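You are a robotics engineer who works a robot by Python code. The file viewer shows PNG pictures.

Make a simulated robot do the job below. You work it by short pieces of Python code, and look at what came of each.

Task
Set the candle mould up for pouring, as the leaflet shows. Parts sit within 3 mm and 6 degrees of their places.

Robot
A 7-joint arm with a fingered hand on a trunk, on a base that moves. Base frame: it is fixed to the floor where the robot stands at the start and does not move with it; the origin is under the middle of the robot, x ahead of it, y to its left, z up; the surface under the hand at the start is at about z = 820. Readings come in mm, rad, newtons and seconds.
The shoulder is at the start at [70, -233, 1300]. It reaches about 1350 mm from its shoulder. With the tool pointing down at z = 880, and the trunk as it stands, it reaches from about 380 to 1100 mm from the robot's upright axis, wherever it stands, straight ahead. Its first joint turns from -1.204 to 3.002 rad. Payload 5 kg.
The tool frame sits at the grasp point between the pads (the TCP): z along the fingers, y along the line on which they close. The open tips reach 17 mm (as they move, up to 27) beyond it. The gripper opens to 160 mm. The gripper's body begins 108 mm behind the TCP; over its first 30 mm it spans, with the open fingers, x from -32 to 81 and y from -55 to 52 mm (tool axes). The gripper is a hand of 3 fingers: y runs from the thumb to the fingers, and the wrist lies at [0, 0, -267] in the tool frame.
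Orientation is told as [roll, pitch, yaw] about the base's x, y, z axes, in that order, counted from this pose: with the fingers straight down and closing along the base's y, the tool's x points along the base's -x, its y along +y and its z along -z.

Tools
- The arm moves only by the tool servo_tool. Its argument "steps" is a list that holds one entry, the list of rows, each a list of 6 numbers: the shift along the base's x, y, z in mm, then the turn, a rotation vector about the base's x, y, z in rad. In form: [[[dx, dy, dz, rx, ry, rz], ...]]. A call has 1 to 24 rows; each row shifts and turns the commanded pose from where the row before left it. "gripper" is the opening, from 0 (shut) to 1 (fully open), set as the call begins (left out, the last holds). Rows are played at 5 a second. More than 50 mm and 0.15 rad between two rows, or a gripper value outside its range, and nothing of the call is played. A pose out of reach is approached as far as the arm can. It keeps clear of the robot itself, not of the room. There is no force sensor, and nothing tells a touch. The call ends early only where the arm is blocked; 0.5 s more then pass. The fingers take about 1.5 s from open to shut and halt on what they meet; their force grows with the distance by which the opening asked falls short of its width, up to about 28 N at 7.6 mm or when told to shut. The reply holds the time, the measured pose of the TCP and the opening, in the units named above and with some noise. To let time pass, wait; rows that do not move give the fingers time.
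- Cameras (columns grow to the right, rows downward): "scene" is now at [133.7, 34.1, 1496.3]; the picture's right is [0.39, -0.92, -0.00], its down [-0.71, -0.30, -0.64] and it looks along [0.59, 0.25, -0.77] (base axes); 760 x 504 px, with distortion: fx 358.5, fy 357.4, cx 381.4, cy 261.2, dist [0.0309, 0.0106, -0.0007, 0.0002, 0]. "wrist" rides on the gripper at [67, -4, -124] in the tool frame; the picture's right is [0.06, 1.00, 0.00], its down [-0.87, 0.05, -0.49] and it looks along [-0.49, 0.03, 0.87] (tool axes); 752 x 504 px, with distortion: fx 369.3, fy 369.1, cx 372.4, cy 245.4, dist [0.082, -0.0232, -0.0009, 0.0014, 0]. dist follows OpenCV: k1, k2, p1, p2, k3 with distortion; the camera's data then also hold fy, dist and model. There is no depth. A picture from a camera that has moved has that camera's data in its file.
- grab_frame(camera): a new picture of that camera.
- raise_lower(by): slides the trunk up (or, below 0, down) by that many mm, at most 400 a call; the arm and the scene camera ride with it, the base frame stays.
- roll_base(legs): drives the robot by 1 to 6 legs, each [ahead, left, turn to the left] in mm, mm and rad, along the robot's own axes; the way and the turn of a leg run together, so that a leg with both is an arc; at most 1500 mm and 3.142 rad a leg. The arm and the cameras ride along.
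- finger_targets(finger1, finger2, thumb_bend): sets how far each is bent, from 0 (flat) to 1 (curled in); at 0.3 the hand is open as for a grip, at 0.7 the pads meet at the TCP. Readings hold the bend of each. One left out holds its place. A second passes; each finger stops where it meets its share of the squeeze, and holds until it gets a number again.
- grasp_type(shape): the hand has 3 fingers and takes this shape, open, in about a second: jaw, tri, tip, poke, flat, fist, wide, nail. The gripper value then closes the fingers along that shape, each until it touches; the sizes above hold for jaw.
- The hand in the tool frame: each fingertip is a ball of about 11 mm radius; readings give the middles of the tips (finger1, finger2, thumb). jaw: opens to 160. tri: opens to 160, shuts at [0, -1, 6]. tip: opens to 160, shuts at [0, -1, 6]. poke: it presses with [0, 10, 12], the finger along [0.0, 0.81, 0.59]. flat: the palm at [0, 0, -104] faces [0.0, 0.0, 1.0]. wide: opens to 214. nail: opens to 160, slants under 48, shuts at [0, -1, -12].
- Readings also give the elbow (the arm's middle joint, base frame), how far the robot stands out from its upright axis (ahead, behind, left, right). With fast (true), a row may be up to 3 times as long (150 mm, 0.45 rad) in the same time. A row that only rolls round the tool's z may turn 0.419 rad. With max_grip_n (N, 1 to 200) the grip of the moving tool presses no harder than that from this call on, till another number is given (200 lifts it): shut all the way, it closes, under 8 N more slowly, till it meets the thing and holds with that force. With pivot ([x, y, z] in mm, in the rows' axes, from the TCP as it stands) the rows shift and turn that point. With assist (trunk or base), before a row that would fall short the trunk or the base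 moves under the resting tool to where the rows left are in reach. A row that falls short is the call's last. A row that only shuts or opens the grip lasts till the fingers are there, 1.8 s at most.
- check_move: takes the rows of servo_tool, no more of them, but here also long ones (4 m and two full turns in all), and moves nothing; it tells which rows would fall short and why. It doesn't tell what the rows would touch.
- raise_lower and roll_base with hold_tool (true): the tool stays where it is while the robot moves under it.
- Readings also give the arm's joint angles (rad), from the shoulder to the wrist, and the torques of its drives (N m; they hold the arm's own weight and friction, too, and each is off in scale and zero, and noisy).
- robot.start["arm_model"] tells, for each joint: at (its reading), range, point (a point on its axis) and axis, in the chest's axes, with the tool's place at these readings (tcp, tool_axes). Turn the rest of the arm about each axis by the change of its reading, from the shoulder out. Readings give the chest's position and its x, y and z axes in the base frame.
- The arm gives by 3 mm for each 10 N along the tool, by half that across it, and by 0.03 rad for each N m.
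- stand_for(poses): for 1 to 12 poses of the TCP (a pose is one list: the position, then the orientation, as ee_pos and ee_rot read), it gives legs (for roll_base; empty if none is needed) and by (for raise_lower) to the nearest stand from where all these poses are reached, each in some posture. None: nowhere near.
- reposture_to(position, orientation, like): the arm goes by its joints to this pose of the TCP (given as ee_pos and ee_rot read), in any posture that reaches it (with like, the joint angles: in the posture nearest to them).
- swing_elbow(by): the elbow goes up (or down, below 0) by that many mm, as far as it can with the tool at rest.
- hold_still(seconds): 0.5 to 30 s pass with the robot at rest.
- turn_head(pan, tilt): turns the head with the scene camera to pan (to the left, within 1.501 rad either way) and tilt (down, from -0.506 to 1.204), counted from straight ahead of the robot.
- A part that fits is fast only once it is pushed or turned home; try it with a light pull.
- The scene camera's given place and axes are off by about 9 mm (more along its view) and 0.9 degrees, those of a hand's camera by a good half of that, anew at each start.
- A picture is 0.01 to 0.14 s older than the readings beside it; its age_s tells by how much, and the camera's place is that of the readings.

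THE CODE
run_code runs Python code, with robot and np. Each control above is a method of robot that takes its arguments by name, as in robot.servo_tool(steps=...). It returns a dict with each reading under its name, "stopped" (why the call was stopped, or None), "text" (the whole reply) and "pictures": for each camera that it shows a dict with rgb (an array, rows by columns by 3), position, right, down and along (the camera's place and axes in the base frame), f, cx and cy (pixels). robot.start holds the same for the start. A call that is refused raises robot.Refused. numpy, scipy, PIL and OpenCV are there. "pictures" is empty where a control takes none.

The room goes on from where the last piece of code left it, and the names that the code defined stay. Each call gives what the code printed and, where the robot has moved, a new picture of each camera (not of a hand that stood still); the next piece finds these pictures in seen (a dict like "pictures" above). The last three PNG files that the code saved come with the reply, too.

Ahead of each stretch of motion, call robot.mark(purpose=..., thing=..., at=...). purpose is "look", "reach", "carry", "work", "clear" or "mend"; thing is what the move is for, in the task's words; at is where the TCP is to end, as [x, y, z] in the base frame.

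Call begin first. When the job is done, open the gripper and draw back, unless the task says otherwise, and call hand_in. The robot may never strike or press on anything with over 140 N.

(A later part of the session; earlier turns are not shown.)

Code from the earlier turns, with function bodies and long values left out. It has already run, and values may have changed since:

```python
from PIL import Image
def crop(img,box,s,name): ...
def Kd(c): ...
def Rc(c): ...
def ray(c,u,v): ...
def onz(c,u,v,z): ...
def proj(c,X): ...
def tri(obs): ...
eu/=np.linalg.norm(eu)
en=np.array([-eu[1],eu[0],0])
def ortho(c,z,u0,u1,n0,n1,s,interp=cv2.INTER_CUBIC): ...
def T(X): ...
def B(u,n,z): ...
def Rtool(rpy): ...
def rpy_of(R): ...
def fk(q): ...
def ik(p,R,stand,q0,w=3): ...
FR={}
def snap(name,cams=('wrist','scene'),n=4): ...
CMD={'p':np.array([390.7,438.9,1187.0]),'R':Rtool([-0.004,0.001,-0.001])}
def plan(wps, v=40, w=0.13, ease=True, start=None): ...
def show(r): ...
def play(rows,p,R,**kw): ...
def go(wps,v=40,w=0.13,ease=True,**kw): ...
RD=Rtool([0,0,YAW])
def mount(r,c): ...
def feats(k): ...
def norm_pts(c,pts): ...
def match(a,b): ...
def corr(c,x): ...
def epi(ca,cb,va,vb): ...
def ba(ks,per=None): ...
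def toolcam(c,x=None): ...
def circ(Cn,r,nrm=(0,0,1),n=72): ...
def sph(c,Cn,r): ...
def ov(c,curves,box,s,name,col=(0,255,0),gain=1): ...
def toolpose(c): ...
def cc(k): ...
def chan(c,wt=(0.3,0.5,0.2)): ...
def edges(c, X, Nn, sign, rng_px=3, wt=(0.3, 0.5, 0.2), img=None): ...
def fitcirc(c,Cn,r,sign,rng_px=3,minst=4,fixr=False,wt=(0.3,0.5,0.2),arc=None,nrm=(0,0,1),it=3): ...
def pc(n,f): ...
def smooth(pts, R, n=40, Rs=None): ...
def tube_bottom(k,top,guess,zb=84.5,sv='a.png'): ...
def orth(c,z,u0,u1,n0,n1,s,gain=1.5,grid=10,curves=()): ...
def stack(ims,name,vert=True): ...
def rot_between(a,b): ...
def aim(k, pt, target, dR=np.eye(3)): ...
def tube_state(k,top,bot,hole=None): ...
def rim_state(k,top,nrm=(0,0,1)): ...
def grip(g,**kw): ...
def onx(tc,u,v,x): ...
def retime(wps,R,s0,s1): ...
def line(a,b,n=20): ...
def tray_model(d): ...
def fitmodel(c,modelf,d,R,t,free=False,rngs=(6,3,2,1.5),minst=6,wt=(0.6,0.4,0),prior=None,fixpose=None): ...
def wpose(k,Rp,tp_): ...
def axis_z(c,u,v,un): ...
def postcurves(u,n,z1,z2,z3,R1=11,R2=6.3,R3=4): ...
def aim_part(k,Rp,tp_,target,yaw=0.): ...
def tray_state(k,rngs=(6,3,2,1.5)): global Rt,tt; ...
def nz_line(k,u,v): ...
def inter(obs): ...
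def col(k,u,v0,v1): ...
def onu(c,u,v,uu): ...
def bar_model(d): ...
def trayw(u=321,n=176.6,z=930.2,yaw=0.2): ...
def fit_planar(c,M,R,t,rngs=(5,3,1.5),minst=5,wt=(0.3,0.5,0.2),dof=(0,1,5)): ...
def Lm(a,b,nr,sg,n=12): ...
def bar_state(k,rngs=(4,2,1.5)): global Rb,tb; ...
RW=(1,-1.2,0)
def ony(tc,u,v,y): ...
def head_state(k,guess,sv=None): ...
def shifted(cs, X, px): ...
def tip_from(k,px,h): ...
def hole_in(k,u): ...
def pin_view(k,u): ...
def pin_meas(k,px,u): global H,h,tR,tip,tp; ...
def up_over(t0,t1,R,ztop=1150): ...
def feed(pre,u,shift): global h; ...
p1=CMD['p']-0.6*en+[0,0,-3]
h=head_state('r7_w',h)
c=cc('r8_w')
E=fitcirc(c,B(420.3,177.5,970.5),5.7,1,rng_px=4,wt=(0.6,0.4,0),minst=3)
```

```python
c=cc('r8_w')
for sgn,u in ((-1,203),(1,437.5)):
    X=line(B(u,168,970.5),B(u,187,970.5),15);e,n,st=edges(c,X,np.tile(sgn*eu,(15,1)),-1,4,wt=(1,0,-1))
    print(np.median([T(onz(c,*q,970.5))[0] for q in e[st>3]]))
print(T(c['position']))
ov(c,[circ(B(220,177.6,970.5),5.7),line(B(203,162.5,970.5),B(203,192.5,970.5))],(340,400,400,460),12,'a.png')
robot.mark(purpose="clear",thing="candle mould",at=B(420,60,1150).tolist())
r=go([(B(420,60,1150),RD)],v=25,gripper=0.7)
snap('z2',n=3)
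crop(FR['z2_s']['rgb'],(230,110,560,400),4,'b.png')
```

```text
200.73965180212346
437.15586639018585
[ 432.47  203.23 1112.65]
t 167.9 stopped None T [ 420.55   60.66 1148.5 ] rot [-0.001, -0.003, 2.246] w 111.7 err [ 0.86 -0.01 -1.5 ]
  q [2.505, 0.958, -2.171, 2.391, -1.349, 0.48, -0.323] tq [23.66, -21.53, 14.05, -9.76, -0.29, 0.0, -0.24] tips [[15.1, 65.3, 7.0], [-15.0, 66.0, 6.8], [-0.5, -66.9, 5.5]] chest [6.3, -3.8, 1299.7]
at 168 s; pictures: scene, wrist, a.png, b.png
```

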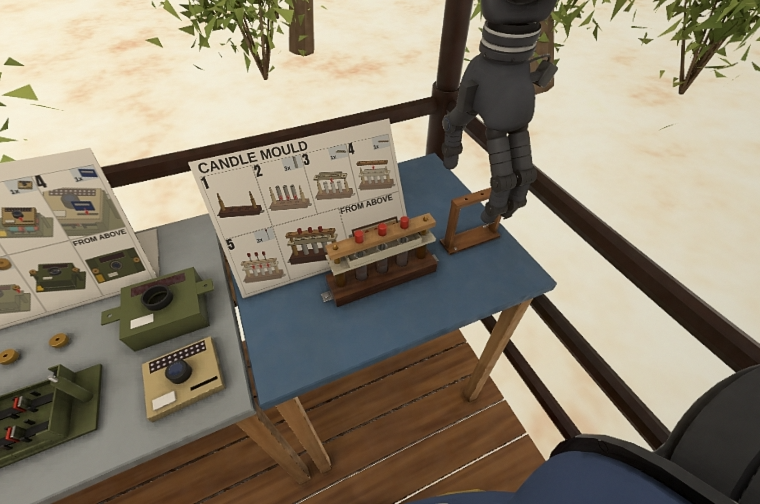

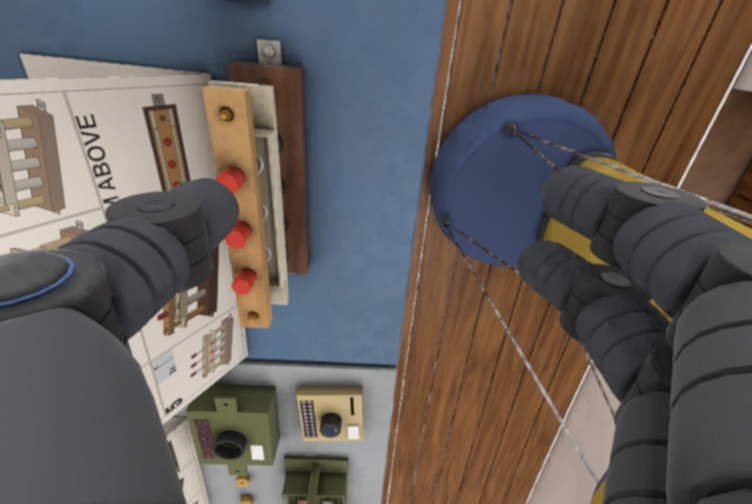

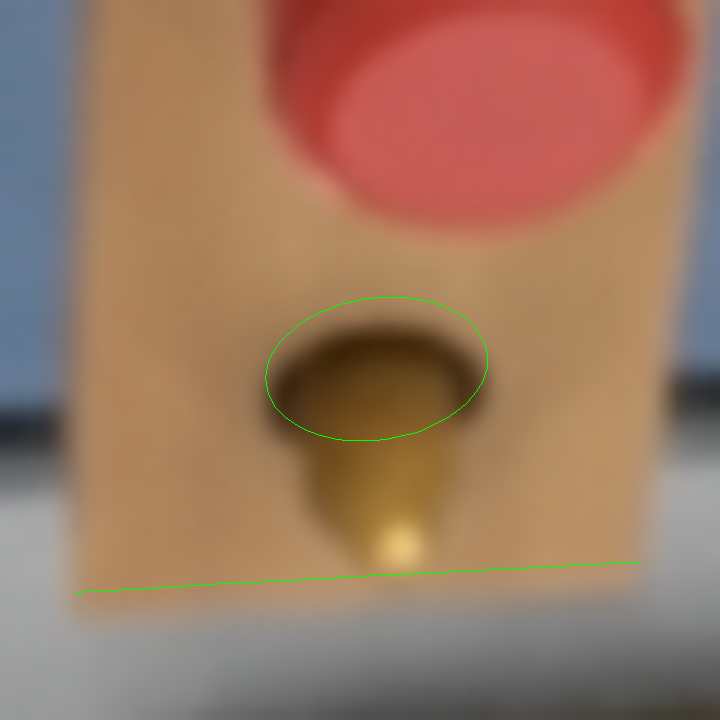

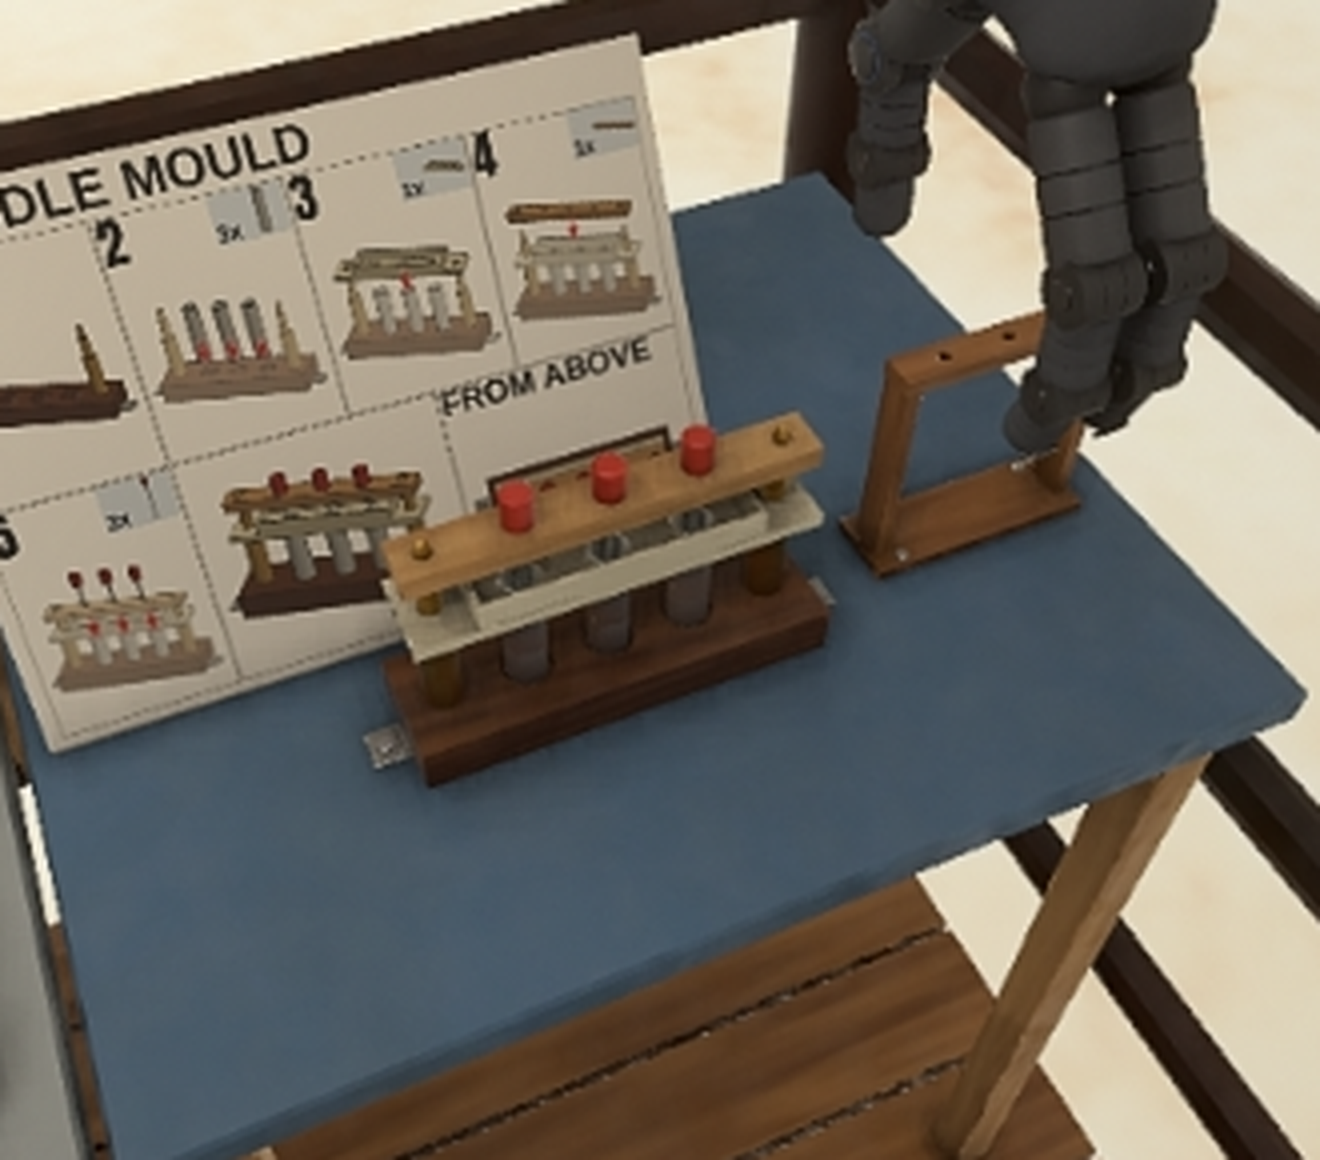

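Request:
hand_in()

```text
Handed in.
```

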